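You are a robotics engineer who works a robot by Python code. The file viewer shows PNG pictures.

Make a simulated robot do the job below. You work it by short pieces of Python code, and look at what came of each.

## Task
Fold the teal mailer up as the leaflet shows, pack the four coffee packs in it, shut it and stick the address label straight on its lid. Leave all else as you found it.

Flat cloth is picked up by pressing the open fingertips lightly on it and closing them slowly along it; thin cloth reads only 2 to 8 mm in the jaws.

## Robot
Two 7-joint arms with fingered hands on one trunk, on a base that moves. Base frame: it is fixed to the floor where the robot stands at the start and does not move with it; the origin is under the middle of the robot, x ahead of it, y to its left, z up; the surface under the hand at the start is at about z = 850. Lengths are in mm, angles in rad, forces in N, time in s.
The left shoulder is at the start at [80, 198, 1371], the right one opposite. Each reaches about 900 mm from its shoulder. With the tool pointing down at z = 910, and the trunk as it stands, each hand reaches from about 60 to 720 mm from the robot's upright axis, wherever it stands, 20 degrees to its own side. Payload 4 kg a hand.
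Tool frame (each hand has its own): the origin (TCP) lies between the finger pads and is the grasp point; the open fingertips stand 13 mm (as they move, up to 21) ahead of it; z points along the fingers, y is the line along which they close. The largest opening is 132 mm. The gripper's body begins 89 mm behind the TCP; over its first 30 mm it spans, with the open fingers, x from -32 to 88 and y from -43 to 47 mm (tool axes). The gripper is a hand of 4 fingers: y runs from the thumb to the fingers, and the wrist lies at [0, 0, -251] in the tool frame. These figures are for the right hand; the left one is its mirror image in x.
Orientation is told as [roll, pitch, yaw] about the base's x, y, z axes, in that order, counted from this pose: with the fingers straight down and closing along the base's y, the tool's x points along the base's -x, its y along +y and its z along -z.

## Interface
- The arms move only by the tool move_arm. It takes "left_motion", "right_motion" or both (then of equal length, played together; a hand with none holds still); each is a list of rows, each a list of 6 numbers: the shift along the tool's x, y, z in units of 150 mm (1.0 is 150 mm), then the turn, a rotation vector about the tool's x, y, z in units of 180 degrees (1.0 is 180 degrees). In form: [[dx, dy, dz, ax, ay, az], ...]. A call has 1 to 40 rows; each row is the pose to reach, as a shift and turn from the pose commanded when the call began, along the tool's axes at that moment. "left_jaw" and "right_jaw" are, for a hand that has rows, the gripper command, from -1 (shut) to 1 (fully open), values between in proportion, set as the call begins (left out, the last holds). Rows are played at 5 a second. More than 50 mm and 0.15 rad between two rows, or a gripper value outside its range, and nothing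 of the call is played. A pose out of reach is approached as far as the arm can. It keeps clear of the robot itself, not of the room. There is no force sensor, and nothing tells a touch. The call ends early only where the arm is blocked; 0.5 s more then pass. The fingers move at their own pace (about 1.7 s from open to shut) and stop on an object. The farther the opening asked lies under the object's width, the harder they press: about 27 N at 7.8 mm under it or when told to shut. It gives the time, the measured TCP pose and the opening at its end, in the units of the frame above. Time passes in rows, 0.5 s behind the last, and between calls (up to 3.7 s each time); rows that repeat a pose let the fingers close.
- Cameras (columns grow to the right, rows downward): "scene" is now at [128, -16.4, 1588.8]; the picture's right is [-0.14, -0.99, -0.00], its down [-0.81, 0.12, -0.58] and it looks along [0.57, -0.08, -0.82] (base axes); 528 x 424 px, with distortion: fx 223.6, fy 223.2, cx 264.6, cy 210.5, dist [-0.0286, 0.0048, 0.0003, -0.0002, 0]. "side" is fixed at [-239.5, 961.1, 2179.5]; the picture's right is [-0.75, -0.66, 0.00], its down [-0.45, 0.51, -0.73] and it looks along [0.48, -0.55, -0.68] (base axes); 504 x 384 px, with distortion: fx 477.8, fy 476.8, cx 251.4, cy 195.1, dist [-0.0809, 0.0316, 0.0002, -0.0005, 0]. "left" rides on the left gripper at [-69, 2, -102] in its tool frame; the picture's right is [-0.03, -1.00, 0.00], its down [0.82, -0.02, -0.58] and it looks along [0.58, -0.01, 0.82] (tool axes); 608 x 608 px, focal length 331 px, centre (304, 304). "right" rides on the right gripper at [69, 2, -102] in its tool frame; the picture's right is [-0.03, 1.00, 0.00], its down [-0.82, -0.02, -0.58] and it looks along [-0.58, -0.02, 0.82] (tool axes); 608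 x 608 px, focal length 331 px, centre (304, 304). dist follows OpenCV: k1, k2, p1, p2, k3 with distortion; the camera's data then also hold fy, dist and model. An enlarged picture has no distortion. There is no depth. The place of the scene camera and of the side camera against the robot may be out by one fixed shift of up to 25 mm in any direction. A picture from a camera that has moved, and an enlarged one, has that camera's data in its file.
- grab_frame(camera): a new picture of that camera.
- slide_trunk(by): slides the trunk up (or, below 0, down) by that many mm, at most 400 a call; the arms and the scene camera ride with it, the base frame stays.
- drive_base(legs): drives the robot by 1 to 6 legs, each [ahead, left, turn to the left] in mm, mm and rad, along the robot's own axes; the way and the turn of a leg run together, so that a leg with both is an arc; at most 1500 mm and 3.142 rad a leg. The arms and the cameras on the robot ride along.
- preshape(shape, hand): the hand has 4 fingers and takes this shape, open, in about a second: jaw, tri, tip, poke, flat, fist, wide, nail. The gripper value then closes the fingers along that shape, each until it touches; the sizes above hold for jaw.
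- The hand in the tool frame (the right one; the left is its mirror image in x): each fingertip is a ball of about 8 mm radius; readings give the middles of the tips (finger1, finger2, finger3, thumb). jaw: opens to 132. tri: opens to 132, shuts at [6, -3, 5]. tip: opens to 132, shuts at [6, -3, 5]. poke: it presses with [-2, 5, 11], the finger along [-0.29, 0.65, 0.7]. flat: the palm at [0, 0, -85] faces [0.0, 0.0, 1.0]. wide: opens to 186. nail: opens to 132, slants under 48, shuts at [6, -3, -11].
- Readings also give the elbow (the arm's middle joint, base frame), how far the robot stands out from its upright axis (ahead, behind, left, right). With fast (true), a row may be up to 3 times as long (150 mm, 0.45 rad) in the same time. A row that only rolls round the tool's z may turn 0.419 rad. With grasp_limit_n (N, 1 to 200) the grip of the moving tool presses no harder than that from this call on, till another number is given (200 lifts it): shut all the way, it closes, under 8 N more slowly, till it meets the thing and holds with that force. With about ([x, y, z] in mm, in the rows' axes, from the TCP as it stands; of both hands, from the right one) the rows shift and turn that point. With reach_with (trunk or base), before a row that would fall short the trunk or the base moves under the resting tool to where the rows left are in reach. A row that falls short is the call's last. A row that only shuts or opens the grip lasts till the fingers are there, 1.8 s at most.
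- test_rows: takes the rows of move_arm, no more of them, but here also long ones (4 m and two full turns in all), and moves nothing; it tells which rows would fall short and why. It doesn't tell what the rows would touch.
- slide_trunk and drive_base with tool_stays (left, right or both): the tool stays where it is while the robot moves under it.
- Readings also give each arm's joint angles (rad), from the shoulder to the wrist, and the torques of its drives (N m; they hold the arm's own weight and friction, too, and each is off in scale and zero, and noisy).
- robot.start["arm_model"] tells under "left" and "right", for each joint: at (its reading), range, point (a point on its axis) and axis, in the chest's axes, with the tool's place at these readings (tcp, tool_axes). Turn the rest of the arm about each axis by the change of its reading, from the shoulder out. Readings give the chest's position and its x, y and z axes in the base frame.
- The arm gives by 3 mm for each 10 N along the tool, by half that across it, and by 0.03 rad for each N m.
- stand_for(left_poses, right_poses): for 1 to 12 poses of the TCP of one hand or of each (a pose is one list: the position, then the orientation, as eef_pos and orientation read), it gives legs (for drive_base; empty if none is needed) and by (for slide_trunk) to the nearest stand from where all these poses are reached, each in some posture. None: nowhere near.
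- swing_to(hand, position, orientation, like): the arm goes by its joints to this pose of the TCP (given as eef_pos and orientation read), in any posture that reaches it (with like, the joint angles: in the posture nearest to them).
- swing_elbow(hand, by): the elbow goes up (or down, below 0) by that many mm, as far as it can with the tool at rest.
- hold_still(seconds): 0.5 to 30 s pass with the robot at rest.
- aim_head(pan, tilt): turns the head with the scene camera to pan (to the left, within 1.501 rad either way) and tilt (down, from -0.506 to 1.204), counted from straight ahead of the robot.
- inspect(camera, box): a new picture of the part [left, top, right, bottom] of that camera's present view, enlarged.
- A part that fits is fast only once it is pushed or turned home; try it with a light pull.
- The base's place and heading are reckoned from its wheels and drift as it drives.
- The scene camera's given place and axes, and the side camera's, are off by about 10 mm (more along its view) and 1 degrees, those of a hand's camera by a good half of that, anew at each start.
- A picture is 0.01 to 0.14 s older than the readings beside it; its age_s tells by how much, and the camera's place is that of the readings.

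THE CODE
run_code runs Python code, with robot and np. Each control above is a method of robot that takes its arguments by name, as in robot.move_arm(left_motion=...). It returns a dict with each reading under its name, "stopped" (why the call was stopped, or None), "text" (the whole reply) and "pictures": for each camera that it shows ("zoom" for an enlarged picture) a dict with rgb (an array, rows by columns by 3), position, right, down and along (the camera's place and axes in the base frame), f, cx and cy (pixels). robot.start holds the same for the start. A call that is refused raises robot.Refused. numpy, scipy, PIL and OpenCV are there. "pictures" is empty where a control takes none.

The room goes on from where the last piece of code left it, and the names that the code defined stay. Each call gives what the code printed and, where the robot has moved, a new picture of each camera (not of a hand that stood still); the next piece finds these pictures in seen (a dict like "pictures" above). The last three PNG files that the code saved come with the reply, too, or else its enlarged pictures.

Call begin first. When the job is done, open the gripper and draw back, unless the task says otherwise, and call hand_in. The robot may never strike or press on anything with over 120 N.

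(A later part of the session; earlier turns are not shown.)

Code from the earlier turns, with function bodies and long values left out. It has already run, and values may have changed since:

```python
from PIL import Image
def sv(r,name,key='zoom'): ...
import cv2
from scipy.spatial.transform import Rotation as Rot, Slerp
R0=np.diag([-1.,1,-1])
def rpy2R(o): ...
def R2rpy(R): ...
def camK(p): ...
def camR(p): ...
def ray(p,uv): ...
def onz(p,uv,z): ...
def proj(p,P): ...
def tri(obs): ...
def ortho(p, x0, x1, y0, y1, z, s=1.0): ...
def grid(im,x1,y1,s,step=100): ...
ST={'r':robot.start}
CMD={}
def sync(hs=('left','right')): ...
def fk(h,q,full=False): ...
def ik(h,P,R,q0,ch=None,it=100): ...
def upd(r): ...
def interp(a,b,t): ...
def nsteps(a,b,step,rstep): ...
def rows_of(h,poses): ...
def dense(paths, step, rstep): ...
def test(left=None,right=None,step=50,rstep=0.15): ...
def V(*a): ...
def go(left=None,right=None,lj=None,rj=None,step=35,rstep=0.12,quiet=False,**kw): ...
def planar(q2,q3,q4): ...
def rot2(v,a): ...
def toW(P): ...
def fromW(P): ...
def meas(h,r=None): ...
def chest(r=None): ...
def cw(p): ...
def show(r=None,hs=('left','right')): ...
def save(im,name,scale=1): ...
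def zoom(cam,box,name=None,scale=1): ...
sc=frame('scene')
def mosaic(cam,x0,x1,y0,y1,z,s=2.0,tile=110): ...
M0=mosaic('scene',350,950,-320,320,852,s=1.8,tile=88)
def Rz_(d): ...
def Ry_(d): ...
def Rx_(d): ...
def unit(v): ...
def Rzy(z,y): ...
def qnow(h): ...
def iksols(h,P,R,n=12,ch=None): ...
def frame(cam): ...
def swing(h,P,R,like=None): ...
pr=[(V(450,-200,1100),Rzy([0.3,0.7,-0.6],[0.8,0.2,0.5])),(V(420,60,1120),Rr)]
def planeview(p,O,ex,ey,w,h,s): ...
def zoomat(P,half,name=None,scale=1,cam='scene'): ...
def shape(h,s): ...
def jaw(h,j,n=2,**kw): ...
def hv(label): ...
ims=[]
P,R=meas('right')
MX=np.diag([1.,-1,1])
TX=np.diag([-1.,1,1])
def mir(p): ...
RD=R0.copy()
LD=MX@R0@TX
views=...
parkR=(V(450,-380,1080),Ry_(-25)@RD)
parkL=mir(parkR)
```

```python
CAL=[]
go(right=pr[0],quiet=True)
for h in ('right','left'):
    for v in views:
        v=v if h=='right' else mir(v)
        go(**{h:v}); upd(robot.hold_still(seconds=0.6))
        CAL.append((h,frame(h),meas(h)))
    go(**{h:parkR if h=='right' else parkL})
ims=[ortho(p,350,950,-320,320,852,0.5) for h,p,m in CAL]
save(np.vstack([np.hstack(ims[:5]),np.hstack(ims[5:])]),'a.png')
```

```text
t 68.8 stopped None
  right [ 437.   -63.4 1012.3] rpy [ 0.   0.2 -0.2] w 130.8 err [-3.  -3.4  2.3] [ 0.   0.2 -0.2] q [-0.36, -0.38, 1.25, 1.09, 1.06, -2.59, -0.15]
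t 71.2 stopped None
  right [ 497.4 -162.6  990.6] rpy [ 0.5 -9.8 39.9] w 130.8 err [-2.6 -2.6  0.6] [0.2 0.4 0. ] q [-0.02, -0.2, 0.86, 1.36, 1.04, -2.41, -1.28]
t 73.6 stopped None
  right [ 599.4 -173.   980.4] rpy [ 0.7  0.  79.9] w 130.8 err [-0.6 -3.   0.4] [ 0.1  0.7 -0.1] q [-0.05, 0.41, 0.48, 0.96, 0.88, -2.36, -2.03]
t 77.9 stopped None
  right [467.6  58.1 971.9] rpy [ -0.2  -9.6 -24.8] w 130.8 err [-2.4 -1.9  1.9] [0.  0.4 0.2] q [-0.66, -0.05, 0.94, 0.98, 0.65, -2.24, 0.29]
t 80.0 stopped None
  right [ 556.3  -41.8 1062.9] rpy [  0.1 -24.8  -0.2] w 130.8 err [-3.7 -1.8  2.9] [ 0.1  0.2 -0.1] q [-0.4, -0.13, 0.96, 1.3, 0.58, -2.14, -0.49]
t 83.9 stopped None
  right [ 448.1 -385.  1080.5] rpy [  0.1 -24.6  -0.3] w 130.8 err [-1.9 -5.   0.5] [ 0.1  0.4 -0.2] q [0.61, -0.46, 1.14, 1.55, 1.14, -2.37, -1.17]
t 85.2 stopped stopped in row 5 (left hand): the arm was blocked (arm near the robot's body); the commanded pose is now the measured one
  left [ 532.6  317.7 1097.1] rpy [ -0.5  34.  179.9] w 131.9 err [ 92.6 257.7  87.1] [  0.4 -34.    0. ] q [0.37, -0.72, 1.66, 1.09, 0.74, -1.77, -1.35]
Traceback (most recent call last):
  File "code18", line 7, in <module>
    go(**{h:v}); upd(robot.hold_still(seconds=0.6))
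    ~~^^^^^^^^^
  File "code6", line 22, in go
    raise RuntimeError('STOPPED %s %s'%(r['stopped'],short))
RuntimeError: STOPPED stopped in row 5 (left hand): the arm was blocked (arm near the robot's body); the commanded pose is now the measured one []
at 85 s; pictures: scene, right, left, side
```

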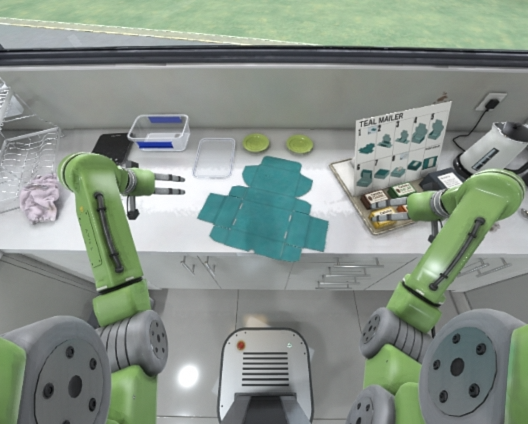

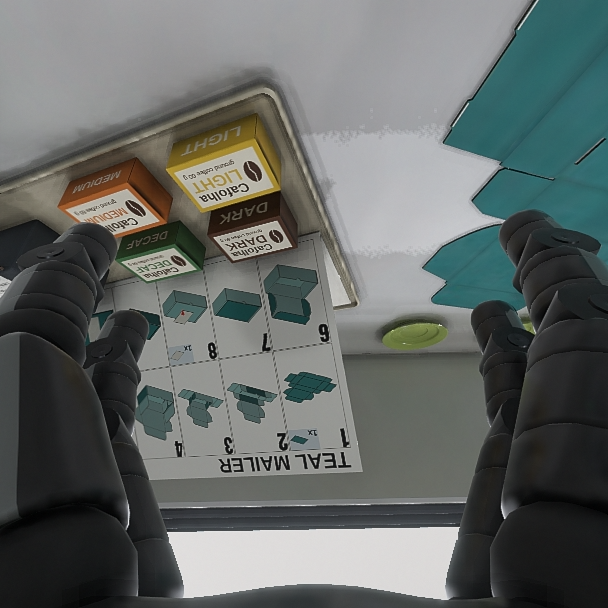

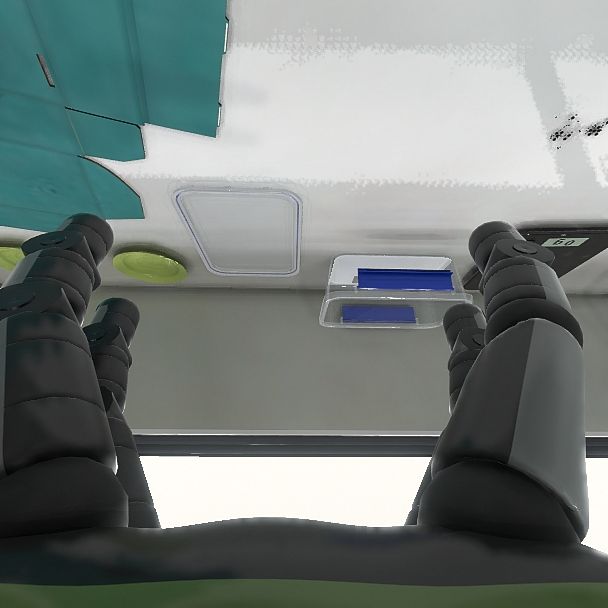

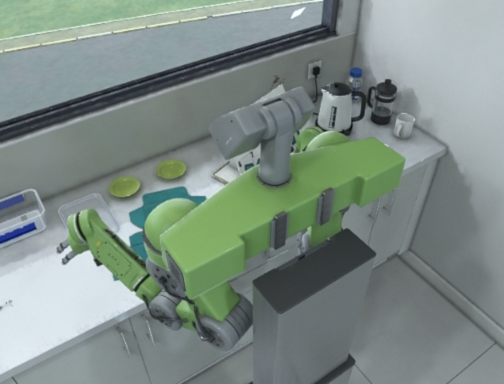

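```python
print(ST['r']['text'])
r=upd(robot.swing_elbow(hand='left',by=-40)); sync(); show(); print(chest()[0])
test(left=[mir(views[4]),mir(views[0])])
```

```text
t: 85.2
left_eef_pos: [767.0, 574.9, 1097.1]
left_orientation: [-0.008, 0.593, 2.879]
left_grip_width: 131.9
left_shape: jaw
left_fingertips: [[-17.2, 73.5, 4.9], [17.8, 74.9, 3.9], [17.5, -73.5, 5.5], [-17.9, -73.7, 4.8]]
left_joint angles: [0.367, -0.717, 1.656, 1.093, 0.745, -1.77, -1.351]
left_joint torques: [0.54, 5.65, 15.28, 5.89, 0.07, 0.71, -0.15]
left_elbow: [338.0, 577.1, 1199.5]
right_eef_pos: [504.6, -81.8, 1080.7]
right_orientation: [0.002, -0.43, -0.264]
right_grip_width: 130.8
right_shape: jaw
right_fingertips: [[17.4, 73.9, 5.0], [-18.5, 74.1, 5.2], [-18.0, -73.8, 5.4], [18.6, -74.1, 4.8]]
right_joint angles: [0.606, -0.463, 1.182, 1.532, 1.166, -2.4, -1.141]
right_joint torques: [0.96, 6.9, 10.77, 5.61, 0.23, -0.11, -0.04]
right_elbow: [233.6, 141.8, 1147.5]
left joints allow a turn about the tool's z of: [1.745, -4.363]
trunk travel left (down, up): [-808.0, 32.0]
robot x, y, heading: [170.3, 405.2, -0.261]
stands out: [566.0, 275.0, 403.0, 464.0]
chest position: [168.3, 402.9, 1398.9]
chest axes: [[0.9664, -0.2571, -0.0016], [0.2571, 0.9664, -0.0004], [0.0016, 0.0, 1.0]]
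head pan, tilt: [0.0, 1.002]
stopped in row 5 (left hand): the arm was blocked (arm near the robot's body); the commanded pose is now the measured one
t 86.0 stopped None
  left [ 532.4  317.6 1097.3] rpy [ -0.5  34.  179.9] w 131.9 err [0. 0. 0.] [0. 0. 0.] q [0.37, -0.72, 1.66, 1.09, 0.74, -1.77, -1.35]
  right [ 448.3 -384.9 1080.6] rpy [  0.1 -24.6  -0.2] w 130.8 err [0. 0. 0.] [0. 0. 0.] q [0.61, -0.46, 1.18, 1.53, 1.17, -2.4, -1.14]
[  -2.4   -3.8 1398.7]
left every row is in reach
left fingertips at the last pose, as now bent (base frame): [[574.0, 282.0, 1004.0], [608.0, 273.0, 1005.0], [647.0, 416.0, 1004.0], [612.0, 425.0, 1004.0]]
at 86 s; pictures: scene, side
```

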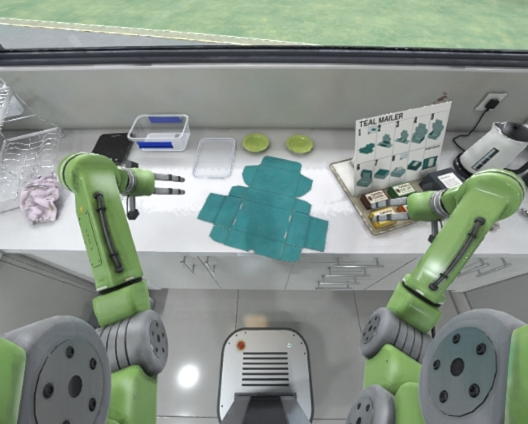

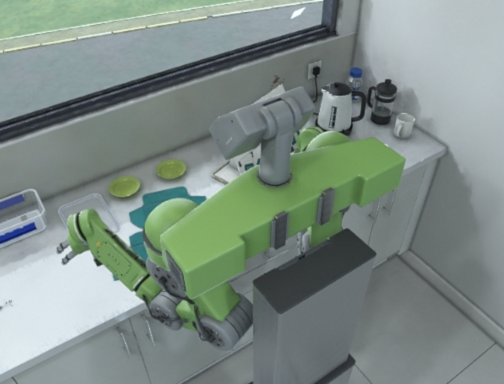

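```python
print(ST['r']['text'][-300:])
go(left=(CMD['left'][0]+V(80,-20,0),CMD['left'][1]))
r=upd(robot.swing_elbow(hand='left',by=-50)); show(); print(r['text'][-300:])
```

```text
1147.5]
trunk travel left (down, up): [-808.0, 32.0]
robot x, y, heading: [170.4, 405.2, -0.261]
stands out: [566.0, 275.0, 403.0, 464.0]
chest position: [167.2, 402.3, 1398.7]
chest axes: [[0.9664, -0.2571, -0.0014], [0.2571, 0.9664, 0.0001], [0.0013, -0.0004, 1.0]]
head pan, tilt: [-0.002, 1.002]
t 87.1 stopped None
  left [ 614.5  298.7 1098.3] rpy [  -0.4   33.8 -179.9] w 131.9 err [2.2 1.1 1. ] [-0.   0.2  0.1] q [0.25, -0.32, 1.53, 0.8, 0.66, -1.71, -1.28]
t 88.0 stopped None
  left [ 613.3  298.  1098.5] rpy [ -0.4  34.  180. ] w 131.9 err [0.9 0.4 1.2] [-0.  0.  0.] q [0.25, -0.33, 1.53, 0.8, 0.66, -1.71, -1.28]
  right [ 447.9 -385.  1080.7] rpy [  0.1 -24.6  -0.3] w 130.8 err [-0.4 -0.1  0.1] [ 0.  -0.  -0.1] q [0.61, -0.47, 1.18, 1.53, 1.17, -2.4, -1.14]
 1143.1]
trunk travel left (down, up): [-808.0, 32.0]
robot x, y, heading: [170.3, 405.2, -0.261]
stands out: [648.0, 275.0, 384.0, 464.0]
chest position: [167.1, 402.1, 1397.0]
chest axes: [[0.9664, -0.2571, -0.0015], [0.2571, 0.9664, 0.0001], [0.0014, -0.0005, 1.0]]
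head pan, tilt: [-0.002, 1.002]
at 88 s; pictures: scene, left, side
```

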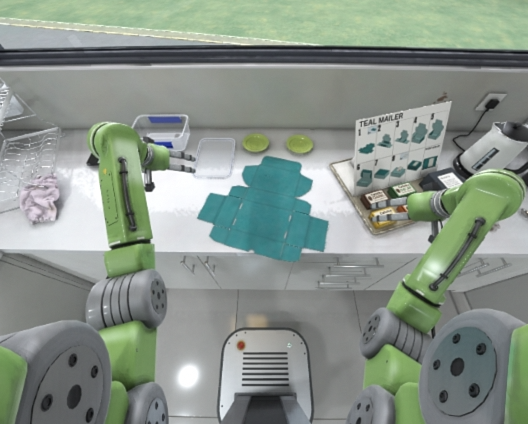

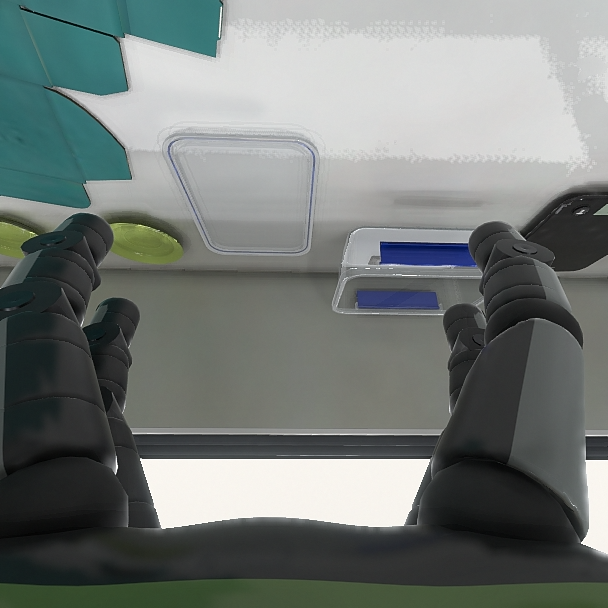

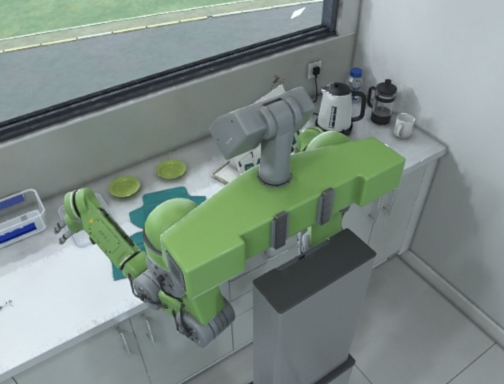

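```python
v=mir(views[4])
swing('left',v[0],v[1],[-0.4,-0.13,0.96,1.3,0.58,-2.14,-0.49])
h='left'
for v in views[::-1]:
    v=mir(v)
    go(**{h:v}); upd(robot.hold_still(seconds=0.6))
    CAL.append((h,frame(h),meas(h)))
ims=[ortho(p,350,950,-320,320,852,0.5) for h,p,m in CAL]
save(np.vstack([np.hstack(ims[:5]),np.hstack(ims[5:])]),'a.png')
```

```text
t 90.3 stopped None
  left [ 559.4   39.4 1059.4] rpy [   0.1   24.8 -179.9] w 131.9 err [-0.6 -0.6 -0.6] [-0.1  0.2  0.1] q [-0.39, -0.38, 1.59, 0.71, 0.42, -1.83, -0.63]
t 90.6 stopped None
  left [ 559.6   39.5 1059.4] rpy [   0.2   24.8 -179.7] w 131.9 err [-0.4 -0.5 -0.6] [-0.2  0.2  0.2] q [-0.39, -0.38, 1.59, 0.71, 0.42, -1.83, -0.63]
t 93.3 stopped None
  left [468.4 -62.5 972.8] rpy [  -0.2    9.9 -155.2] w 131.9 err [-1.6 -2.5  2.8] [ 0.1  0.2 -0.1] q [-0.66, -0.2, 1.5, 0.38, 0.48, -1.96, 0.15]
t 97.6 stopped None
  left [600.8 169.6 978.8] rpy [  0.2   0.3 100.2] w 131.9 err [ 0.8 -0.4 -1.2] [-0.4  0.1  0.2] q [-0.04, 0.27, 1.02, 0.43, 0.74, -2.12, -2.19]
t 100.5 stopped None
  left [498.5 162.2 989.9] rpy [ -0.2   9.9 139.9] w 131.9 err [-1.5  2.2 -0.1] [ 0.2  0.  -0.1] q [-0.01, -0.5, 1.56, 0.75, 0.8, -2.06, -1.55]
t 102.8 stopped None
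  left [ 440.2   58.5 1010.7] rpy [ -0.1   0.  180. ] w 131.9 err [ 0.2 -1.5  0.7] [ 0.1 -0.  -0. ] q [-0.36, -0.53, 1.68, 0.68, 0.85, -2.32, -0.36]
at 103 s; pictures: scene, left, side, a.png
```

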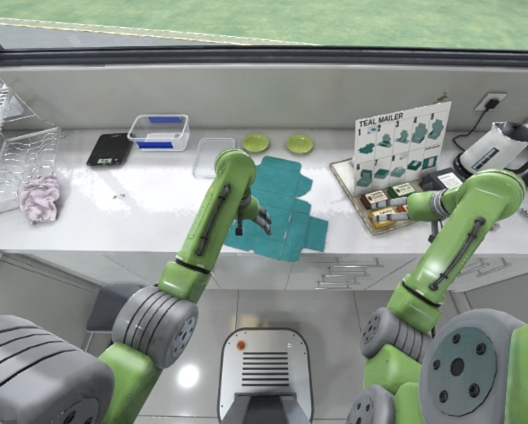

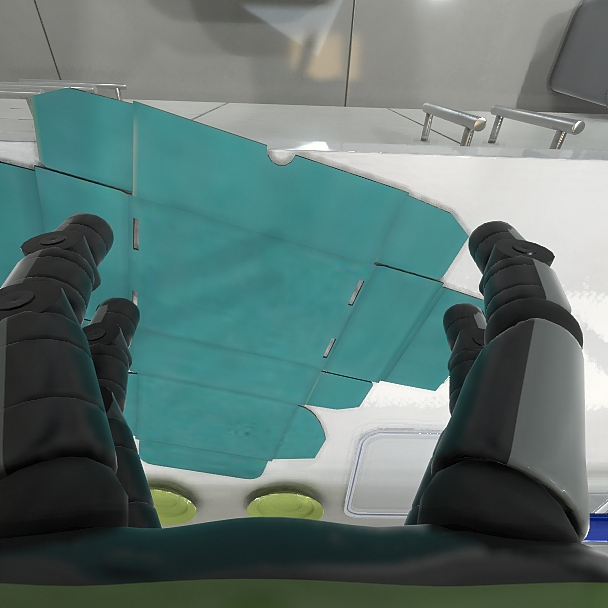

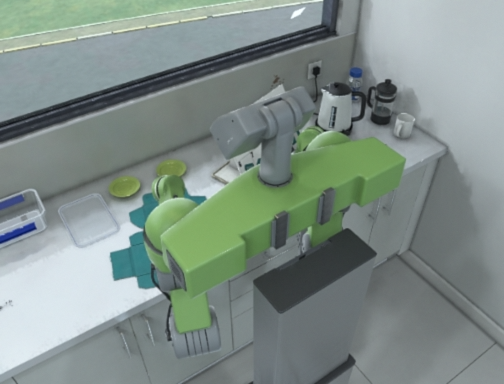

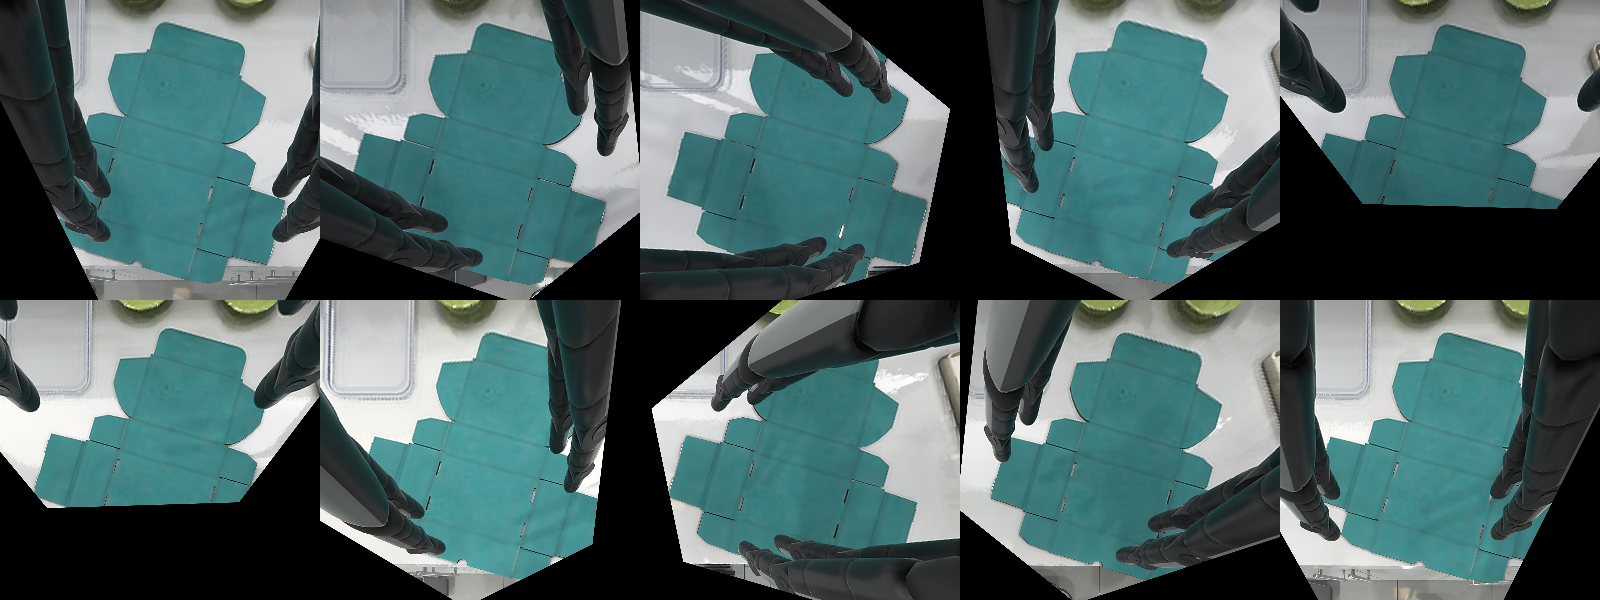

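```python
from scipy.optimize import least_squares
def teal(im):
    f=im.astype(np.float32)+4; return np.clip(((f[...,1]+f[...,2])/2-f[...,0])/((f[...,1]+f[...,2])/2),0,0.45)
px=[(165,458),(422,178),(538,159),(878,259),(966,337),(1034,711),(967,942),(313,889),(804,1001),(928,574),(329,399),(409,581),(370,714),(764,684),(725,817),(496,928),(810,501),(467,401),(590,66),(880,150),(300,484),(910,660),(830,915)]
PT=np.array([[950-v/1.8,320-u/1.8,852] for u,v in px])
T0=teal(M0); obs=[]
for vi,(h,p,m) in enumerate(CAL):
    o=ortho(p,350,950,-320,320,852,1.8); T=teal(o); g=o.mean(2)
    for k,(u,v) in enumerate(px):
        w=32;sr=26
        if min(u,v)<w+sr or v+w+sr>=T.shape[0] or u+w+sr>=T.shape[1]: continue
        res=cv2.matchTemplate(T[v-w-sr:v+w+sr+1,u-w-sr:u+w+sr+1],T0[v-w:v+w+1,u-w:u+w+1],cv2.TM_CCOEFF_NORMED)
        _,mx,_,(a,b)=cv2.minMaxLoc(res)
        uu,vv=u+a-sr,v+b-sr
        dark=(g[vv-w:vv+w,uu-w:uu+w]<45).mean()
        if mx>0.8 and dark<0.08 and 0<a<2*sr and 0<b<2*sr:
            obs.append((vi,k,proj(p,[950-vv/1.8,320-uu/1.8,852])))
print(len(obs))
def adj(p,d):
    p=dict(p); Rc=camR(p); 
    p['position']=np.array(p['position'])+Rc.T@d[:3]
    Rn=Rot.from_rotvec(d[3:6]/1000).as_matrix()@Rc
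    p['right'],p['down'],p['along']=Rn
    return p
suv=proj(sc,PT)
def resid(x):
    D={'right':x[:6],'left':x[6:12],'scene':x[12:18]}; z=x[18]; P=np.c_[x[19:].reshape(-1,2),np.full(len(PT),z)]
    out=[]
    for vi,(h,p,m) in enumerate(CAL):
        ks=[k for v_,k,uv in obs if v_==vi]; uv=np.array([uv for v_,k,uv in obs if v_==vi])
        out.append((proj(adj(p,D[h]),P[ks])-uv).ravel())
    out.append(((proj(adj(sc,D['scene']),P)-suv)*4).ravel())
    out.append(x[:18]/np.array([5,5,5,10,10,10]*2+[12,12,15,20,20,20]))
    return np.concatenate(out)
x0=np.r_[np.zeros(18),852,PT[:,:2].ravel()]
sol=least_squares(resid,x0,loss='soft_l1')
x=sol.x; print(x[:6],x[6:12],x[12:18],x[18]); print('rms',np.sqrt((resid(x0)**2).mean()),np.sqrt((sol.fun**2).mean()))
print(np.sqrt(np.diag(np.linalg.inv(sol.jac.T@sol.jac)))[:19])
PTc=x[19:].reshape(-1,2); print(np.c_[PTc,PTc-PT[:,:2]])
DC={'right':x[:6],'left':x[6:12],'scene':x[12:18]}
```

```text
104
[-0.6  3.4  2.3 -1.2  3.  -4.8] [ 6.3  6.6 -4.7  1.3  5.5 -3.3] [-2.4 -3.3  7.3  7.7 -0.8 -2.1] 854.9834396807939
rms 5.664079454782509 0.5678106754892404
[0.8 1.1 0.6 1.5 2.1 1.3 1.1 1.6 0.9 3.8 3.1 2.1 3.9 3.8 2.  4.  4.1 2.1 1.6]
[[ 688.1  226.8   -7.4   -1.5]
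 [ 840.    85.3  -11.1   -0.2]
 [ 849.9   21.8  -11.8    0.7]
 [ 795.6 -163.9  -10.5    3.8]
 [ 753.4 -212.6   -9.4    4.1]
 [ 548.6 -248.8   -6.4    5.6]
 [ 423.4 -212.1   -3.3    5.1]
 [ 453.3  146.3   -2.8    0.2]
 [ 391.2 -122.9   -2.7    3.7]
 [ 624.  -191.6   -7.1    4. ]
 [ 720.1  136.8   -8.2   -0.5]
 [ 620.6   93.    -6.6    0.2]
 [ 548.2  114.4   -5.2   -0. ]
 [ 564.2 -101.4   -5.8    3.1]
 [ 491.8  -79.9   -4.3    2.9]
 [ 431.7   45.8   -2.7    1.3]
 [ 664.  -127.    -7.6    3. ]
 [ 719.    61.2   -8.2    0.6]
 [ 900.3   -6.6  -13.     1.2]
 [ 854.6 -165.1  -12.1    3.8]
 [ 673.9  152.9   -7.2   -0.4]
 [ 577.5 -181.2   -5.9    4.3]
 [ 438.2 -137.4   -3.4    3.7]]
at 103 s; pictures: none, as the robot has not moved
```

```python
def zoom(cam,box,name=None,scale=1):
    p=adj(cw(robot.inspect(camera=cam,box=[int(b) for b in box])['pictures']['zoom']),np.zeros(6))
    if cam in DC:
        b=cw(robot.grab_frame(camera=cam)['pictures'][cam]); a=adj(b,DC[cam]); M=camR(b).T@camR(a)
        p['position']=a['position']
        for k in ('right','down','along'): p[k]=np.array(p[k])@M
    if name: save(p['rgb'],name,scale)
    return p
def frame(cam):
    p=cw(robot.grab_frame(camera=cam)['pictures'][cam])
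    return adj(p,DC[cam]) if cam in DC else p
Hm,_=cv2.findHomography(np.array(px,float),PTc)
def m0(uv): return cv2.perspectiveTransform(np.array(uv,float).reshape(-1,1,2),Hm).reshape(-1,2)
sl=PTc[11:15]; cen=sl.mean(0); ey=unit(sl[0]+sl[1]-sl[2]-sl[3]); ex=np.array([ey[1],-ey[0]]); ang=np.degrees(np.arctan2(ex[1],ex[0])); print(cen,ang)
s=2.0
xs=np.arange(370,-170,-1/s); ys=np.arange(280,-280,-1/s); X,Y=np.meshgrid(xs,ys,indexing='ij')
Pw=cen+X.reshape(-1,1)*ex+Y.reshape(-1,1)*ey
uv=cv2.perspectiveTransform(Pw.reshape(-1,1,2),np.linalg.inv(Hm)).reshape(X.shape+(2,)).astype(np.float32)
MB=cv2.remap(M0,uv[...,0],uv[...,1],cv2.INTER_CUBIC)
g=MB[...,1].astype(np.float32); g=np.clip(128+6*(g-cv2.GaussianBlur(g,(0,0),8)),0,255).astype(np.uint8)
save(grid(np.dstack([g]*3),370,280,s,100),'a.png')
print('edge',m0([[10,940],[300,944],[1140,952]]))
```

```text
[556.2   6.5] -16.172520748932502
edge [[ 425.6  312.6]
 [ 423.1  153.4]
 [ 417.7 -307.2]]
at 103 s; pictures: a.png
```

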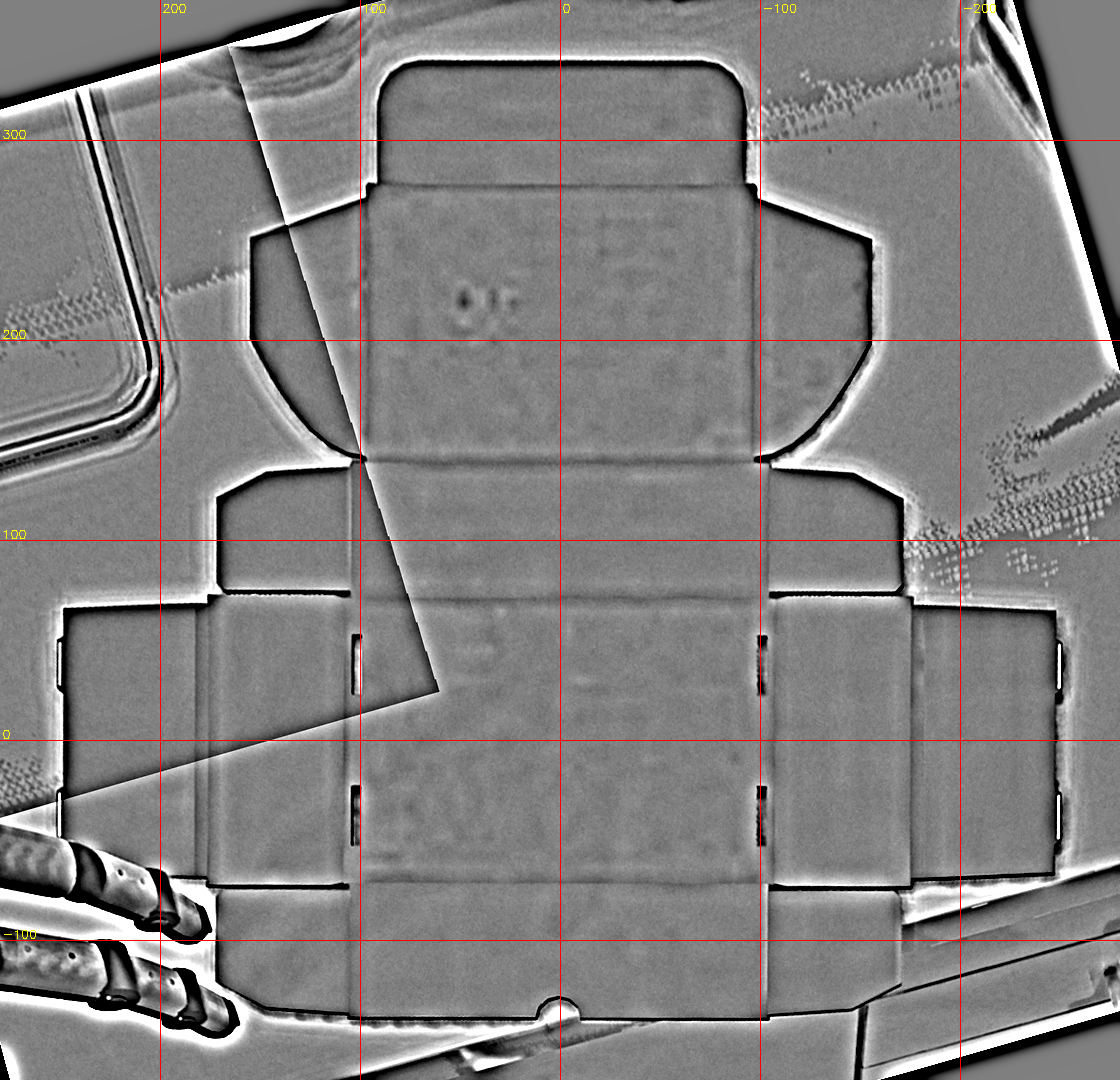

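```python
BOX={'c':V(556.2,6.5,855),'a':-16.17}
def bP(X,Y,Z=0): return BOX['c']+Rz_(BOX['a'])@V(X,Y,Z)
def bR(R): return Rz_(BOX['a'])@R
def toB(P): return (np.array(P)-BOX['c'])@Rz_(BOX['a'])
def tips(h):
    P,R=meas(h); return P+np.array(ST['r'][h+'_fingertips'])@R.T
def resync(h,k=1.0):
    CMD[h]=interp(CMD[h],meas(h),k)
def force(h,t0):
    q=qnow(h); P,R,pts,axs=fk(h,q,True); J=np.cross(axs,P-pts)/1000
    t=np.array(ST['r'][h+'_joint torques'])-t0
    return np.linalg.lstsq(J,-t,rcond=None)[0]
go(left=(bP(10,0,45),bR(LD)),lj=0.45); upd(robot.hold_still(seconds=0.5)); resync('left')
go(left=(bP(10,0,22),bR(LD)))
t0=np.array(ST['r']['left_joint torques'])
for z in (19,17,15,13,11,9,7):
    go(left=(bP(10,0,z),bR(LD)),quiet=True)
    e=meas('left')[0]-CMD['left'][0]
    print(z,e,tips('left')[:,2],np.array(ST['r']['left_fingertips'])[:,1:].ravel(),force('left',t0))
    if tips('left')[:,2].mean()-(855+z-5)>2.2: break
```

```text
t 105.1 stopped None
  left [564.2   3.5 899.1] rpy [  0.1   0.  163.6] w 95.3 err [-1.6 -0.2 -0.9] [-0.1  0.  -0.2] q [-0.37, 0.31, 0.83, 0.4, 0.59, -1.85, -0.9]
t 106.9 stopped None
  left [565.2   5.6 878. ] rpy [  0.1   0.1 164.2] w 95.3 err [-0.6  1.9  1. ] [-0.1 -0.1  0.3] q [-0.37, 0.34, 0.75, 0.39, 0.55, -1.78, -0.92]
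19 [-2.1  1.   0.5] [869.4 869.5 869.6 869.1] [ 56.8   5.   56.7   4.9 -56.3   5.  -56.    5.5] [-1.2  0.3  0.7]
17 [-1.2  0.7  1.5] [868.4 868.5 868.6 868.1] [ 56.8   5.   56.7   4.9 -56.3   5.  -56.    5.5] [-1.2  0.7  0.6]
15 [-0.5  1.   1.1] [866.  866.1 866.2 865.7] [ 56.8   5.   56.7   4.9 -56.3   5.  -56.    5.5] [-1.3  0.4  0.9]
13 [-0.5  1.6  0.7] [863.8 863.9 863.6 863.1] [ 56.8   5.   56.7   4.9 -56.3   5.  -56.    5.5] [-2.1  0.7  2. ]
11 [-1.   1.1  0.7] [861.8 861.9 861.6 861.1] [ 56.8   5.   56.7   4.9 -56.3   5.  -56.    5.5] [-3.   0.4  3.8]
9 [-1.   0.6  2.6] [861.7 861.9 861.5 860.9] [ 56.8   5.   56.7   4.9 -56.3   5.  -56.    5.5] [-2.4  2.1  7.2]
at 110 s; pictures: scene, left, side
```

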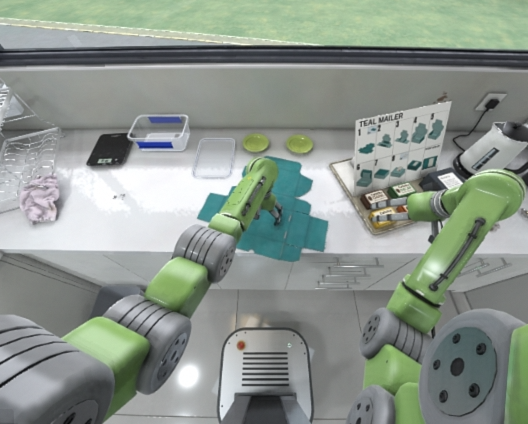

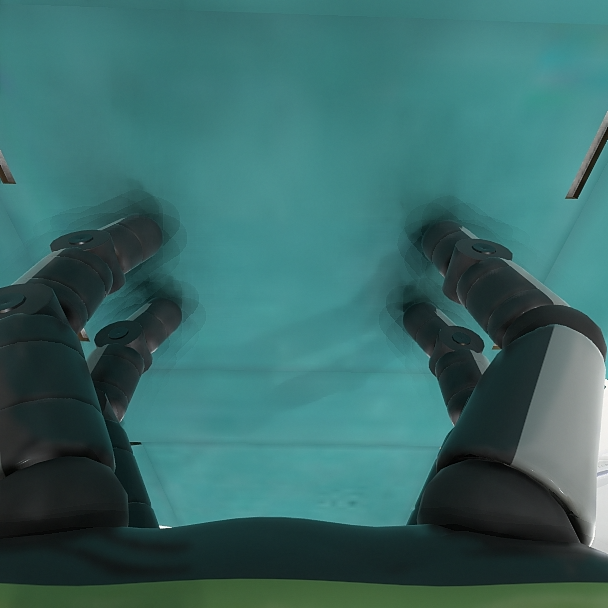

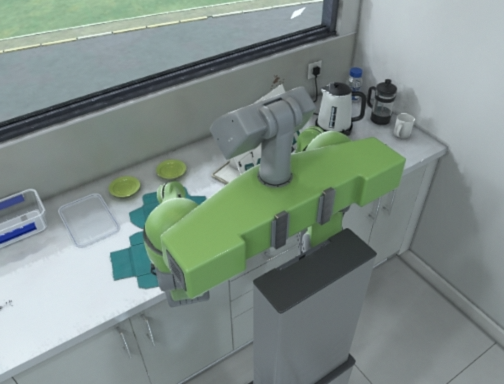

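```python
ZB=853.5
BOX['c'][2]=ZB
zc=CMD['left'][0][2]
def holdpose(c,a,X=10,Y=0,z=None): return (V(c[0],c[1],zc if z is None else z)+Rz_(a)@V(X,Y,0),Rz_(a)@LD)
path=[holdpose((520,5),-14),holdpose((490,2),-7),holdpose((470,0),0)]
test(left=path)
go(left=path,step=8,rstep=0.04)
print(force('left',t0))
BOX['c']=V(470,0,ZB); BOX['a']=0
```

```text
left every row is in reach
left fingertips at the last pose, as now bent (base frame): [[602.0, 232.0, 859.0], [637.0, 223.0, 859.0], [665.0, 332.0, 859.0], [631.0, 341.0, 859.0]]
t 112.8 stopped None
  left [481.1  -0.5 867. ] rpy [   0.2   -0.1 -179.7] w 95.8 err [ 1.1 -0.5  3. ] [-0.2  0.1  0.3] q [-0.44, -0.09, 1.07, 0.54, 0.58, -1.84, -0.54]
[ 4.7 -0.9  4. ]
at 113 s; pictures: scene, left, side
```

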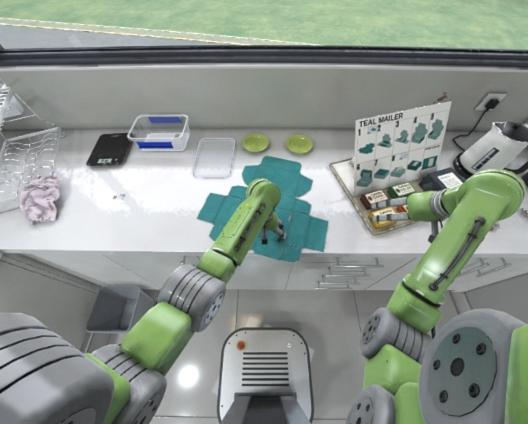

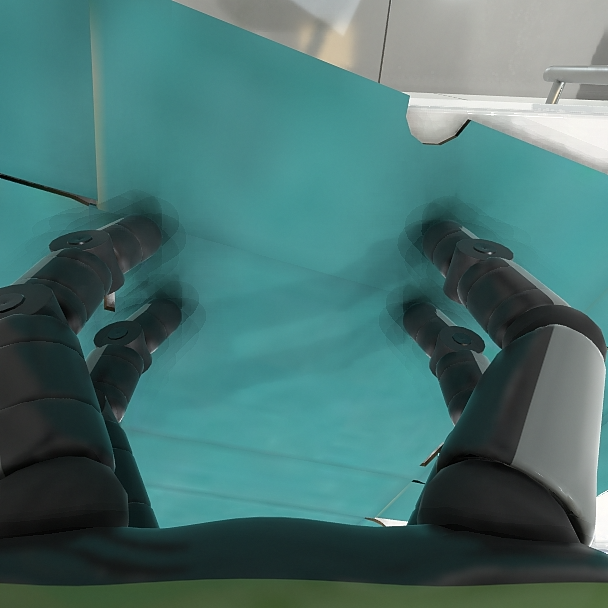

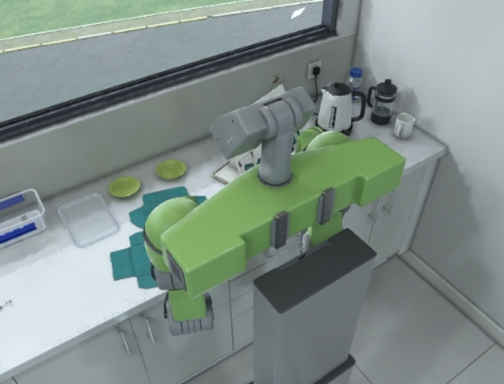

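```python
BOX['c']=V(556.2,6.5,ZB); BOX['a']=-16.17
go(left=(CMD['left'][0]+V(0,0,25),CMD['left'][1]),quiet=True)
PAN={}
def addp(n,par,hp,ax,poly): PAN[n]=dict(par=par,hp=V(*hp,-1),ax=V(*ax),poly=np.array([[x,y,-1.] for x,y in poly]))
addp('base',None,(0,0),(1,0,0),[(-71,-107.5),(71,-107.5),(71,107.5),(-71,107.5)])
addp('F','base',(-71,0),(0,1,0),[(-71,-105),(-139.5,-105),(-139.5,105),(-71,105)])
addp('B','base',(71,0),(0,-1,0),[(71,-105),(139.5,-105),(139.5,105),(71,105)])
addp('lid','B',(139.5,0),(0,-1,0),[(139.5,-96.5),(277.5,-96.5),(277.5,96.5),(139.5,96.5)])
addp('T','lid',(277.5,0),(0,-1,0),[(277.5,-92),(318,-92),(333,-86),(339,-71),(339,71),(333,86),(318,92),(277.5,92)])
for s,nm in ((1,'L'),(-1,'R')):
    addp('F'+nm,'F',(0,105*s),(s,0,0),[(x,y*s) for x,y in [(-75,105),(-75,171),(-122,171),(-134,148),(-137,105)]])
    addp('B'+nm,'B',(0,105*s),(s,0,0),[(x,y*s) for x,y in [(75,105),(75,171),(122,171),(134,148),(137,105)]])
    addp('D'+nm,'lid',(0,96.5*s),(s,0,0),[(x,y*s) for x,y in [(141,96.5),(143,108),(152,123),(172,141),(198,155.5),(251,155.5),(271,96.5)]])
    addp('S'+nm,'base',(0,107.5*s),(s,0,0),[(x,y*s) for x,y in [(-72,107.5),(-72,176),(72,176),(72,107.5)]])
    addp('P'+nm,'S'+nm,(0,176*s),(s,0,0),[(x,y*s) for x,y in [(-68.5,176),(-68.5,182),(68.5,182),(68.5,176)]])
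    addp('I'+nm,'P'+nm,(0,182*s),(s,0,0),[(x,y*s) for x,y in [(-68.5,182),(-66,248),(66,248),(68.5,182)]])
ANG={n:0. for n in PAN}
def ptf(n,A=None):
    A={**ANG,**(A or {})}; p=PAN[n]
    if p['par'] is None: return Rz_(BOX['a'])@BOX.get('tilt',np.eye(3)),BOX['c']
    R,t=ptf(p['par'],A); Ri=Rot.from_rotvec(p['ax']*np.radians(A[n])).as_matrix()
    return R@Ri, t+R@(p['hp']-Ri@p['hp'])
def pP(n,X,Y,off=0,A=None):
    R,t=ptf(n,A); return R@V(X,Y,-1+off)+t
def polyW(n,A=None):
    R,t=ptf(n,A); return PAN[n]['poly']@R.T+t
def overlay(p,A=None,scale=1,names=None,col=(255,0,0)):
    im=np.array(Image.fromarray(p['rgb']).resize((int(p['rgb'].shape[1]*scale),int(p['rgb'].shape[0]*scale)),Image.LANCZOS))
    for n in names or PAN:
        Q=polyW(n,A)
        if ((Q-p['position'])@np.array(p['along'])).min()<15: continue
        uv=(proj(p,Q)+0.5)*scale-0.5
        if np.abs(uv).max()<1e4: cv2.polylines(im,[np.round(uv*16).astype(np.int32)],True,col,1,cv2.LINE_AA,4)
    return im
from functools import lru_cache
@lru_cache(None)
def chain(ty,tz):
    def f(a):
        an=[a[0],a[0]-a[1],a[0]-1.8*a[1]]; p=[V(30,-91)]
        for L,t in zip((52,36,21),an): p.append(p[-1]+L*V(np.sin(t),np.cos(t)))
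        return np.array(p)
    s=least_squares(lambda a:f(a)[-1]-[ty,tz],[0.5,0.6]); return f(s.x)
def handpts(h,w,tz=5):
    # spheres (x,y,z,r) in tool frame; w = opening
    c=chain(round(w/2+8 if w>0 else 5,0),tz); out=[]
    for sx in (18,-18):
        for sy in (1,-1):
            for k,(r0,r1) in enumerate(((12,11.5),(11,9.5),(9,8))):
                for t in np.linspace(0,1,(8,7,5)[k]):
                    q=c[k]+(c[k+1]-c[k])*t; out.append([sx,sy*q[0],q[1],r0+(r1-r0)*t])
    for x in (-17,0,17):
        for y in (-32,-16,0,16,32):
            for z in (-100,-118): out.append([x,y,z,15])
    for z in range(-140,-260,-15): out.append([0,0,z,36])
    sx=1 if h=='right' else -1
    for x,z,r in ((74,-108,17),(60,-135,10),(78,-130,10),(45,-150,10)): out.append([sx*x,2,z,r])
    return np.array(out,float)
def pdist(n,Q,A=None):
    R,t=ptf(n,A); L=(Q-t)@R; poly=PAN[n]['poly'][:,:2]; q=L[:,:2]
    a=poly; b=np.roll(poly,-1,0); d=b-a
    tt=np.clip(((q[:,None]-a)*d).sum(2)/(d*d).sum(1),0,1); de=np.linalg.norm(q[:,None]-(a+tt[...,None]*d),axis=2).min(1)
    cr=d[None,:,0]*(q[:,None,1]-a[None,:,1])-d[None,:,1]*(q[:,None,0]-a[None,:,0]); ins=(cr>=0).all(1)|(cr<=0).all(1)
    return np.hypot(np.where(ins,0,de),L[:,2]+1)
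ZT=ZB-2
def edge_x(y): return 421.3+0.0127*y
def clear(h,pose,w,A=None,tz=5,thr=12,names=None):
    H=handpts(h,w,tz); Q=pose[0]+H[:,:3]@pose[1].T; out={}
    for n in names or PAN:
        d=pdist(n,Q,A)-H[:,3]-1; k=d.argmin()
        if d[k]<thr: out[n]=(round(float(d[k]),1),int(H[k,2]))
    d=np.hypot(np.maximum(edge_x(Q[:,1])-Q[:,0],0),np.maximum(Q[:,2]-ZT,0))-H[:,3]
    if d.min()<thr: out['table']=(round(float(d.min()),1),int(H[d.argmin(),2]))
    return out
def hh(pl,wl,pr,wr):
    a=handpts('left',wl);b=handpts('right',wr)
    A_=pl[0]+a[:,:3]@pl[1].T;B_=pr[0]+b[:,:3]@pr[1].T
    return round(float((np.linalg.norm(A_[:,None]-B_[None],axis=2)-a[:,3,None]-b[None,:,3]).min()),1)
def tipat(P,R,t): return (np.array(P)-R@np.array(t,float),R)
def boxview(name='a.png',half=70,scale=2,A=None,ov=True,at=None):
    p=zoomat(bP(30,0,30) if at is None else at,half)
    if ov: save(overlay(p,A,scale),name)
    else: save(p['rgb'],name,scale)
    return p
boxview(half=80)
save(overlay(frame('left'),scale=1.5),'b.png')
```

```text
at 114 s; pictures: scene, left, side, a.png, b.png
```

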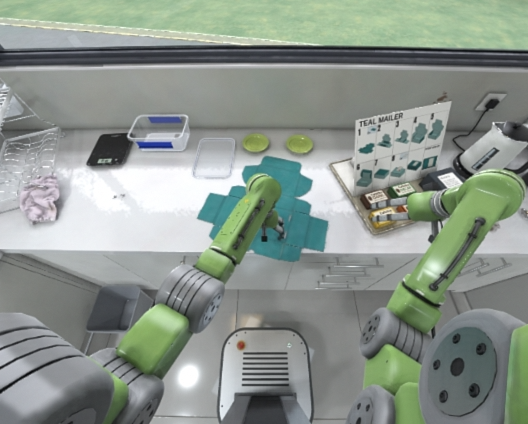

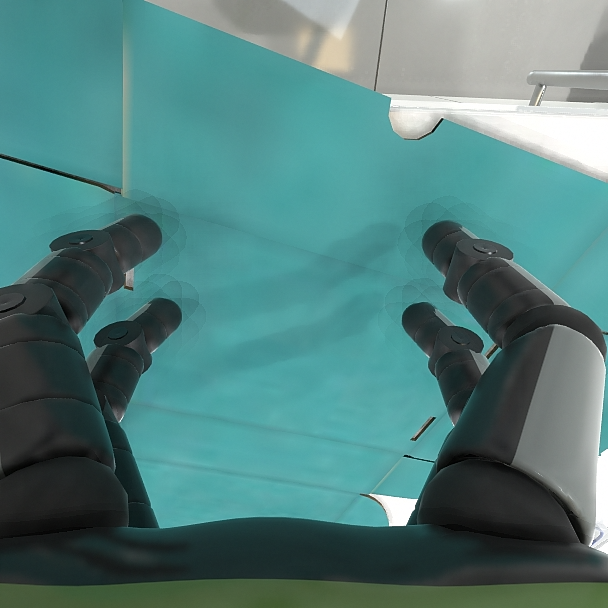

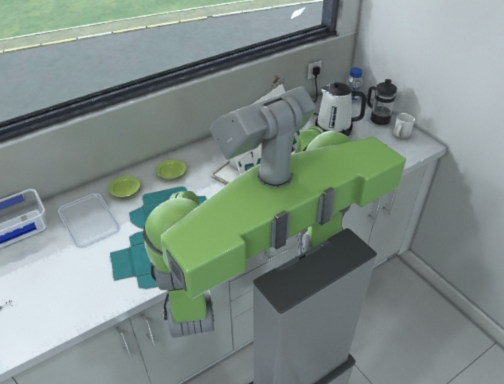

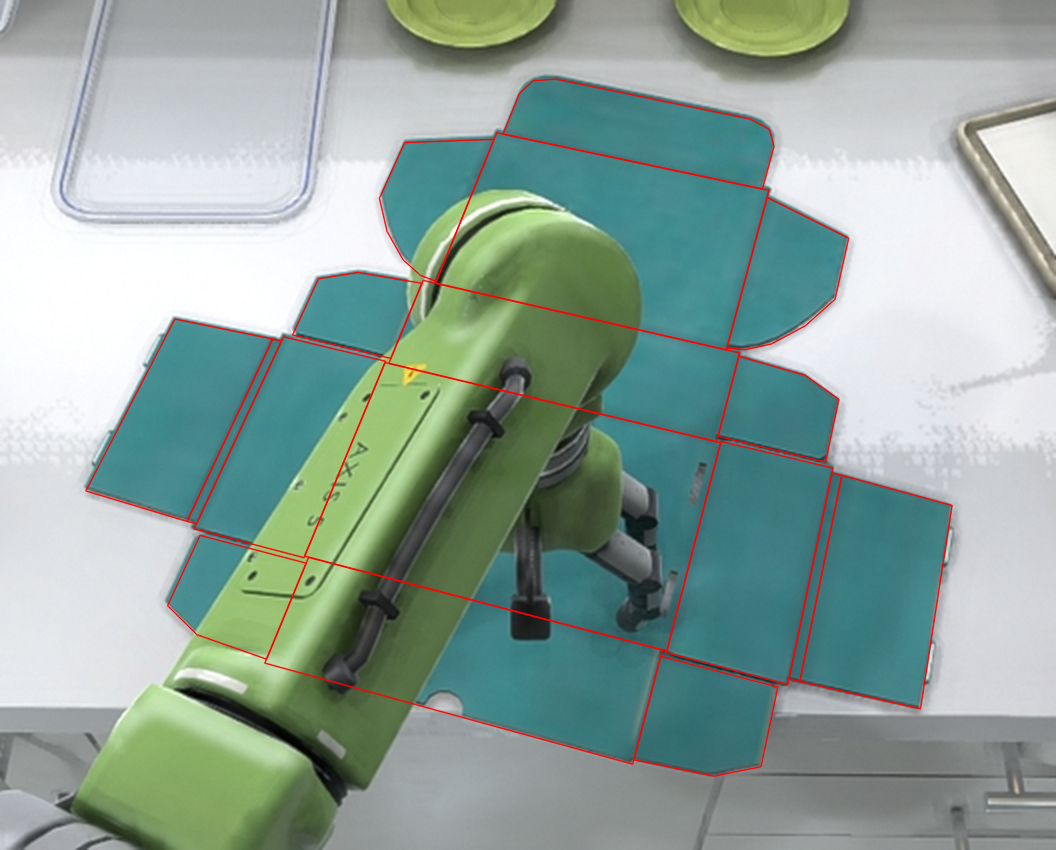

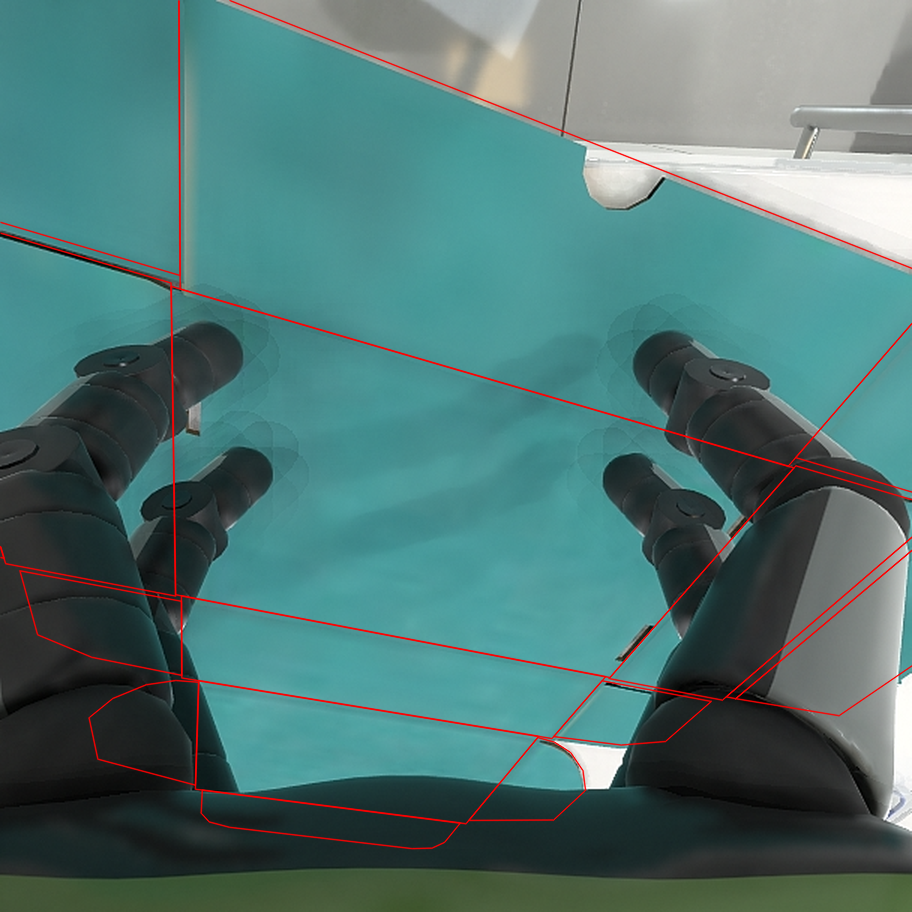

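```python
def dirv(az,el): az,el=np.radians([az,el]); return V(np.cos(el)*np.cos(az),np.cos(el)*np.sin(az),-np.sin(el))
def Rae(h,az,el,roll=0):
    # tool z at azimuth az, pointing down by el; roll 0: camera on the underside / trailing side
    R=Rz_(az)@Ry_(-(90-el))@(RD if h=='right' else LD)
    return R@Rz_(roll)
def wall_angle(h,pose,w,n,lo=0,hi=180,A=None,names=None):
    # smallest angle >= lo at which the panel is clear of the hand, scanning down from hi
    H=handpts(h,w); Q=pose[0]+H[:,:3]@pose[1].T
    for a in np.arange(hi,lo-1,-1.):
        if min((pdist(m,Q,{**(A or {}),n:a})-H[:,3]-1).min() for m in (names or [n]))<0: return a
    return None
holdF=(bP(25,0,10),bR(LD))
def pushF(a,rho=58,Y=-88,az=12,el=None):
    el=np.interp(a,[0,60,130],[30,30,55]) if el is None else el
    return tipat(pP('F',-71-rho,Y,-9,{'F':a}),bR(Rae('right',az,el)),(-18,0,5))
startF=tipat(bP(-133,-90,-22),bR(Rae('right',12,30)),(-18,0,5))
preF=(startF[0]+bR(np.eye(3))@V(-40,-5,0),startF[1])
arcF=[startF]+[pushF(a,rho=np.interp(a,[0,30],[62,56])) for a in (0,15,30,45,60,75,90,105,120)]
for p in [preF]+arcF: print(toB(p[0]),wall_angle('right',p,0,'F',hi=150),clear('right',p,0,names=['base','SR']),hh(holdF,95,p,0))
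go(left=(holdF[0]+V(0,0,15),holdF[1]))
viaR=(V(340,-220,960),Rae('right',0,45))
test(right=[viaR,preF]+arcF)
```

```text
[-186.   -97.8  -35.1] None {} 170.2
[-146.   -92.8  -35.1] None {'table': (9.1, 4)} 130.5
[-146.   -90.8  -23.1] 4.0 {'table': (8.5, 4)} 128.3
[-143.4  -90.8   -7.5] 18.0 {'table': (7.9, 4)} 122.9
[-137.   -90.8    6.1] 32.0 {} 115.6
[-130.   -90.8   19.1] 45.0 {'table': (11.3, 4)} 106.4
[-119.8  -90.8   29.9] 60.0 {'table': (8.6, 4)} 93.9
[-108.4  -91.    39. ] 76.0 {} 81.0
[-95.2 -91.2  44.6] 91.0 {} 68.2
[-81.3 -91.4  46.5] 106.0 {} 54.8
[-67.6 -91.6  44.7] 120.0 {} 43.5
t 114.7 stopped None
  left [580.3   0.3 880.1] rpy [  0.2  -0.3 164.2] w 95.8 err [0.1 0.8 1.6] [-0.1  0.4  0.3] q [-0.37, 0.46, 0.66, 0.33, 0.54, -1.74, -0.95]
right right hand would fall short: row 1, 2, 3, 4, 5, 6, 7, 8, 9, 10, 11, 12 (row 1: the arm would meet the robot's body; short by 93.0 mm and 0.14 rad; another posture of the arm reaches the last pose; with reach_with the robot looks for a place from which the rows are in reach)
right fingertips at the last pose, as now bent (base frame): [[618.0, 299.0, 883.0], [644.0, 289.0, 906.0], [596.0, 149.0, 906.0], [568.0, 159.0, 883.0]]
at 115 s; pictures: scene, left, side
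```

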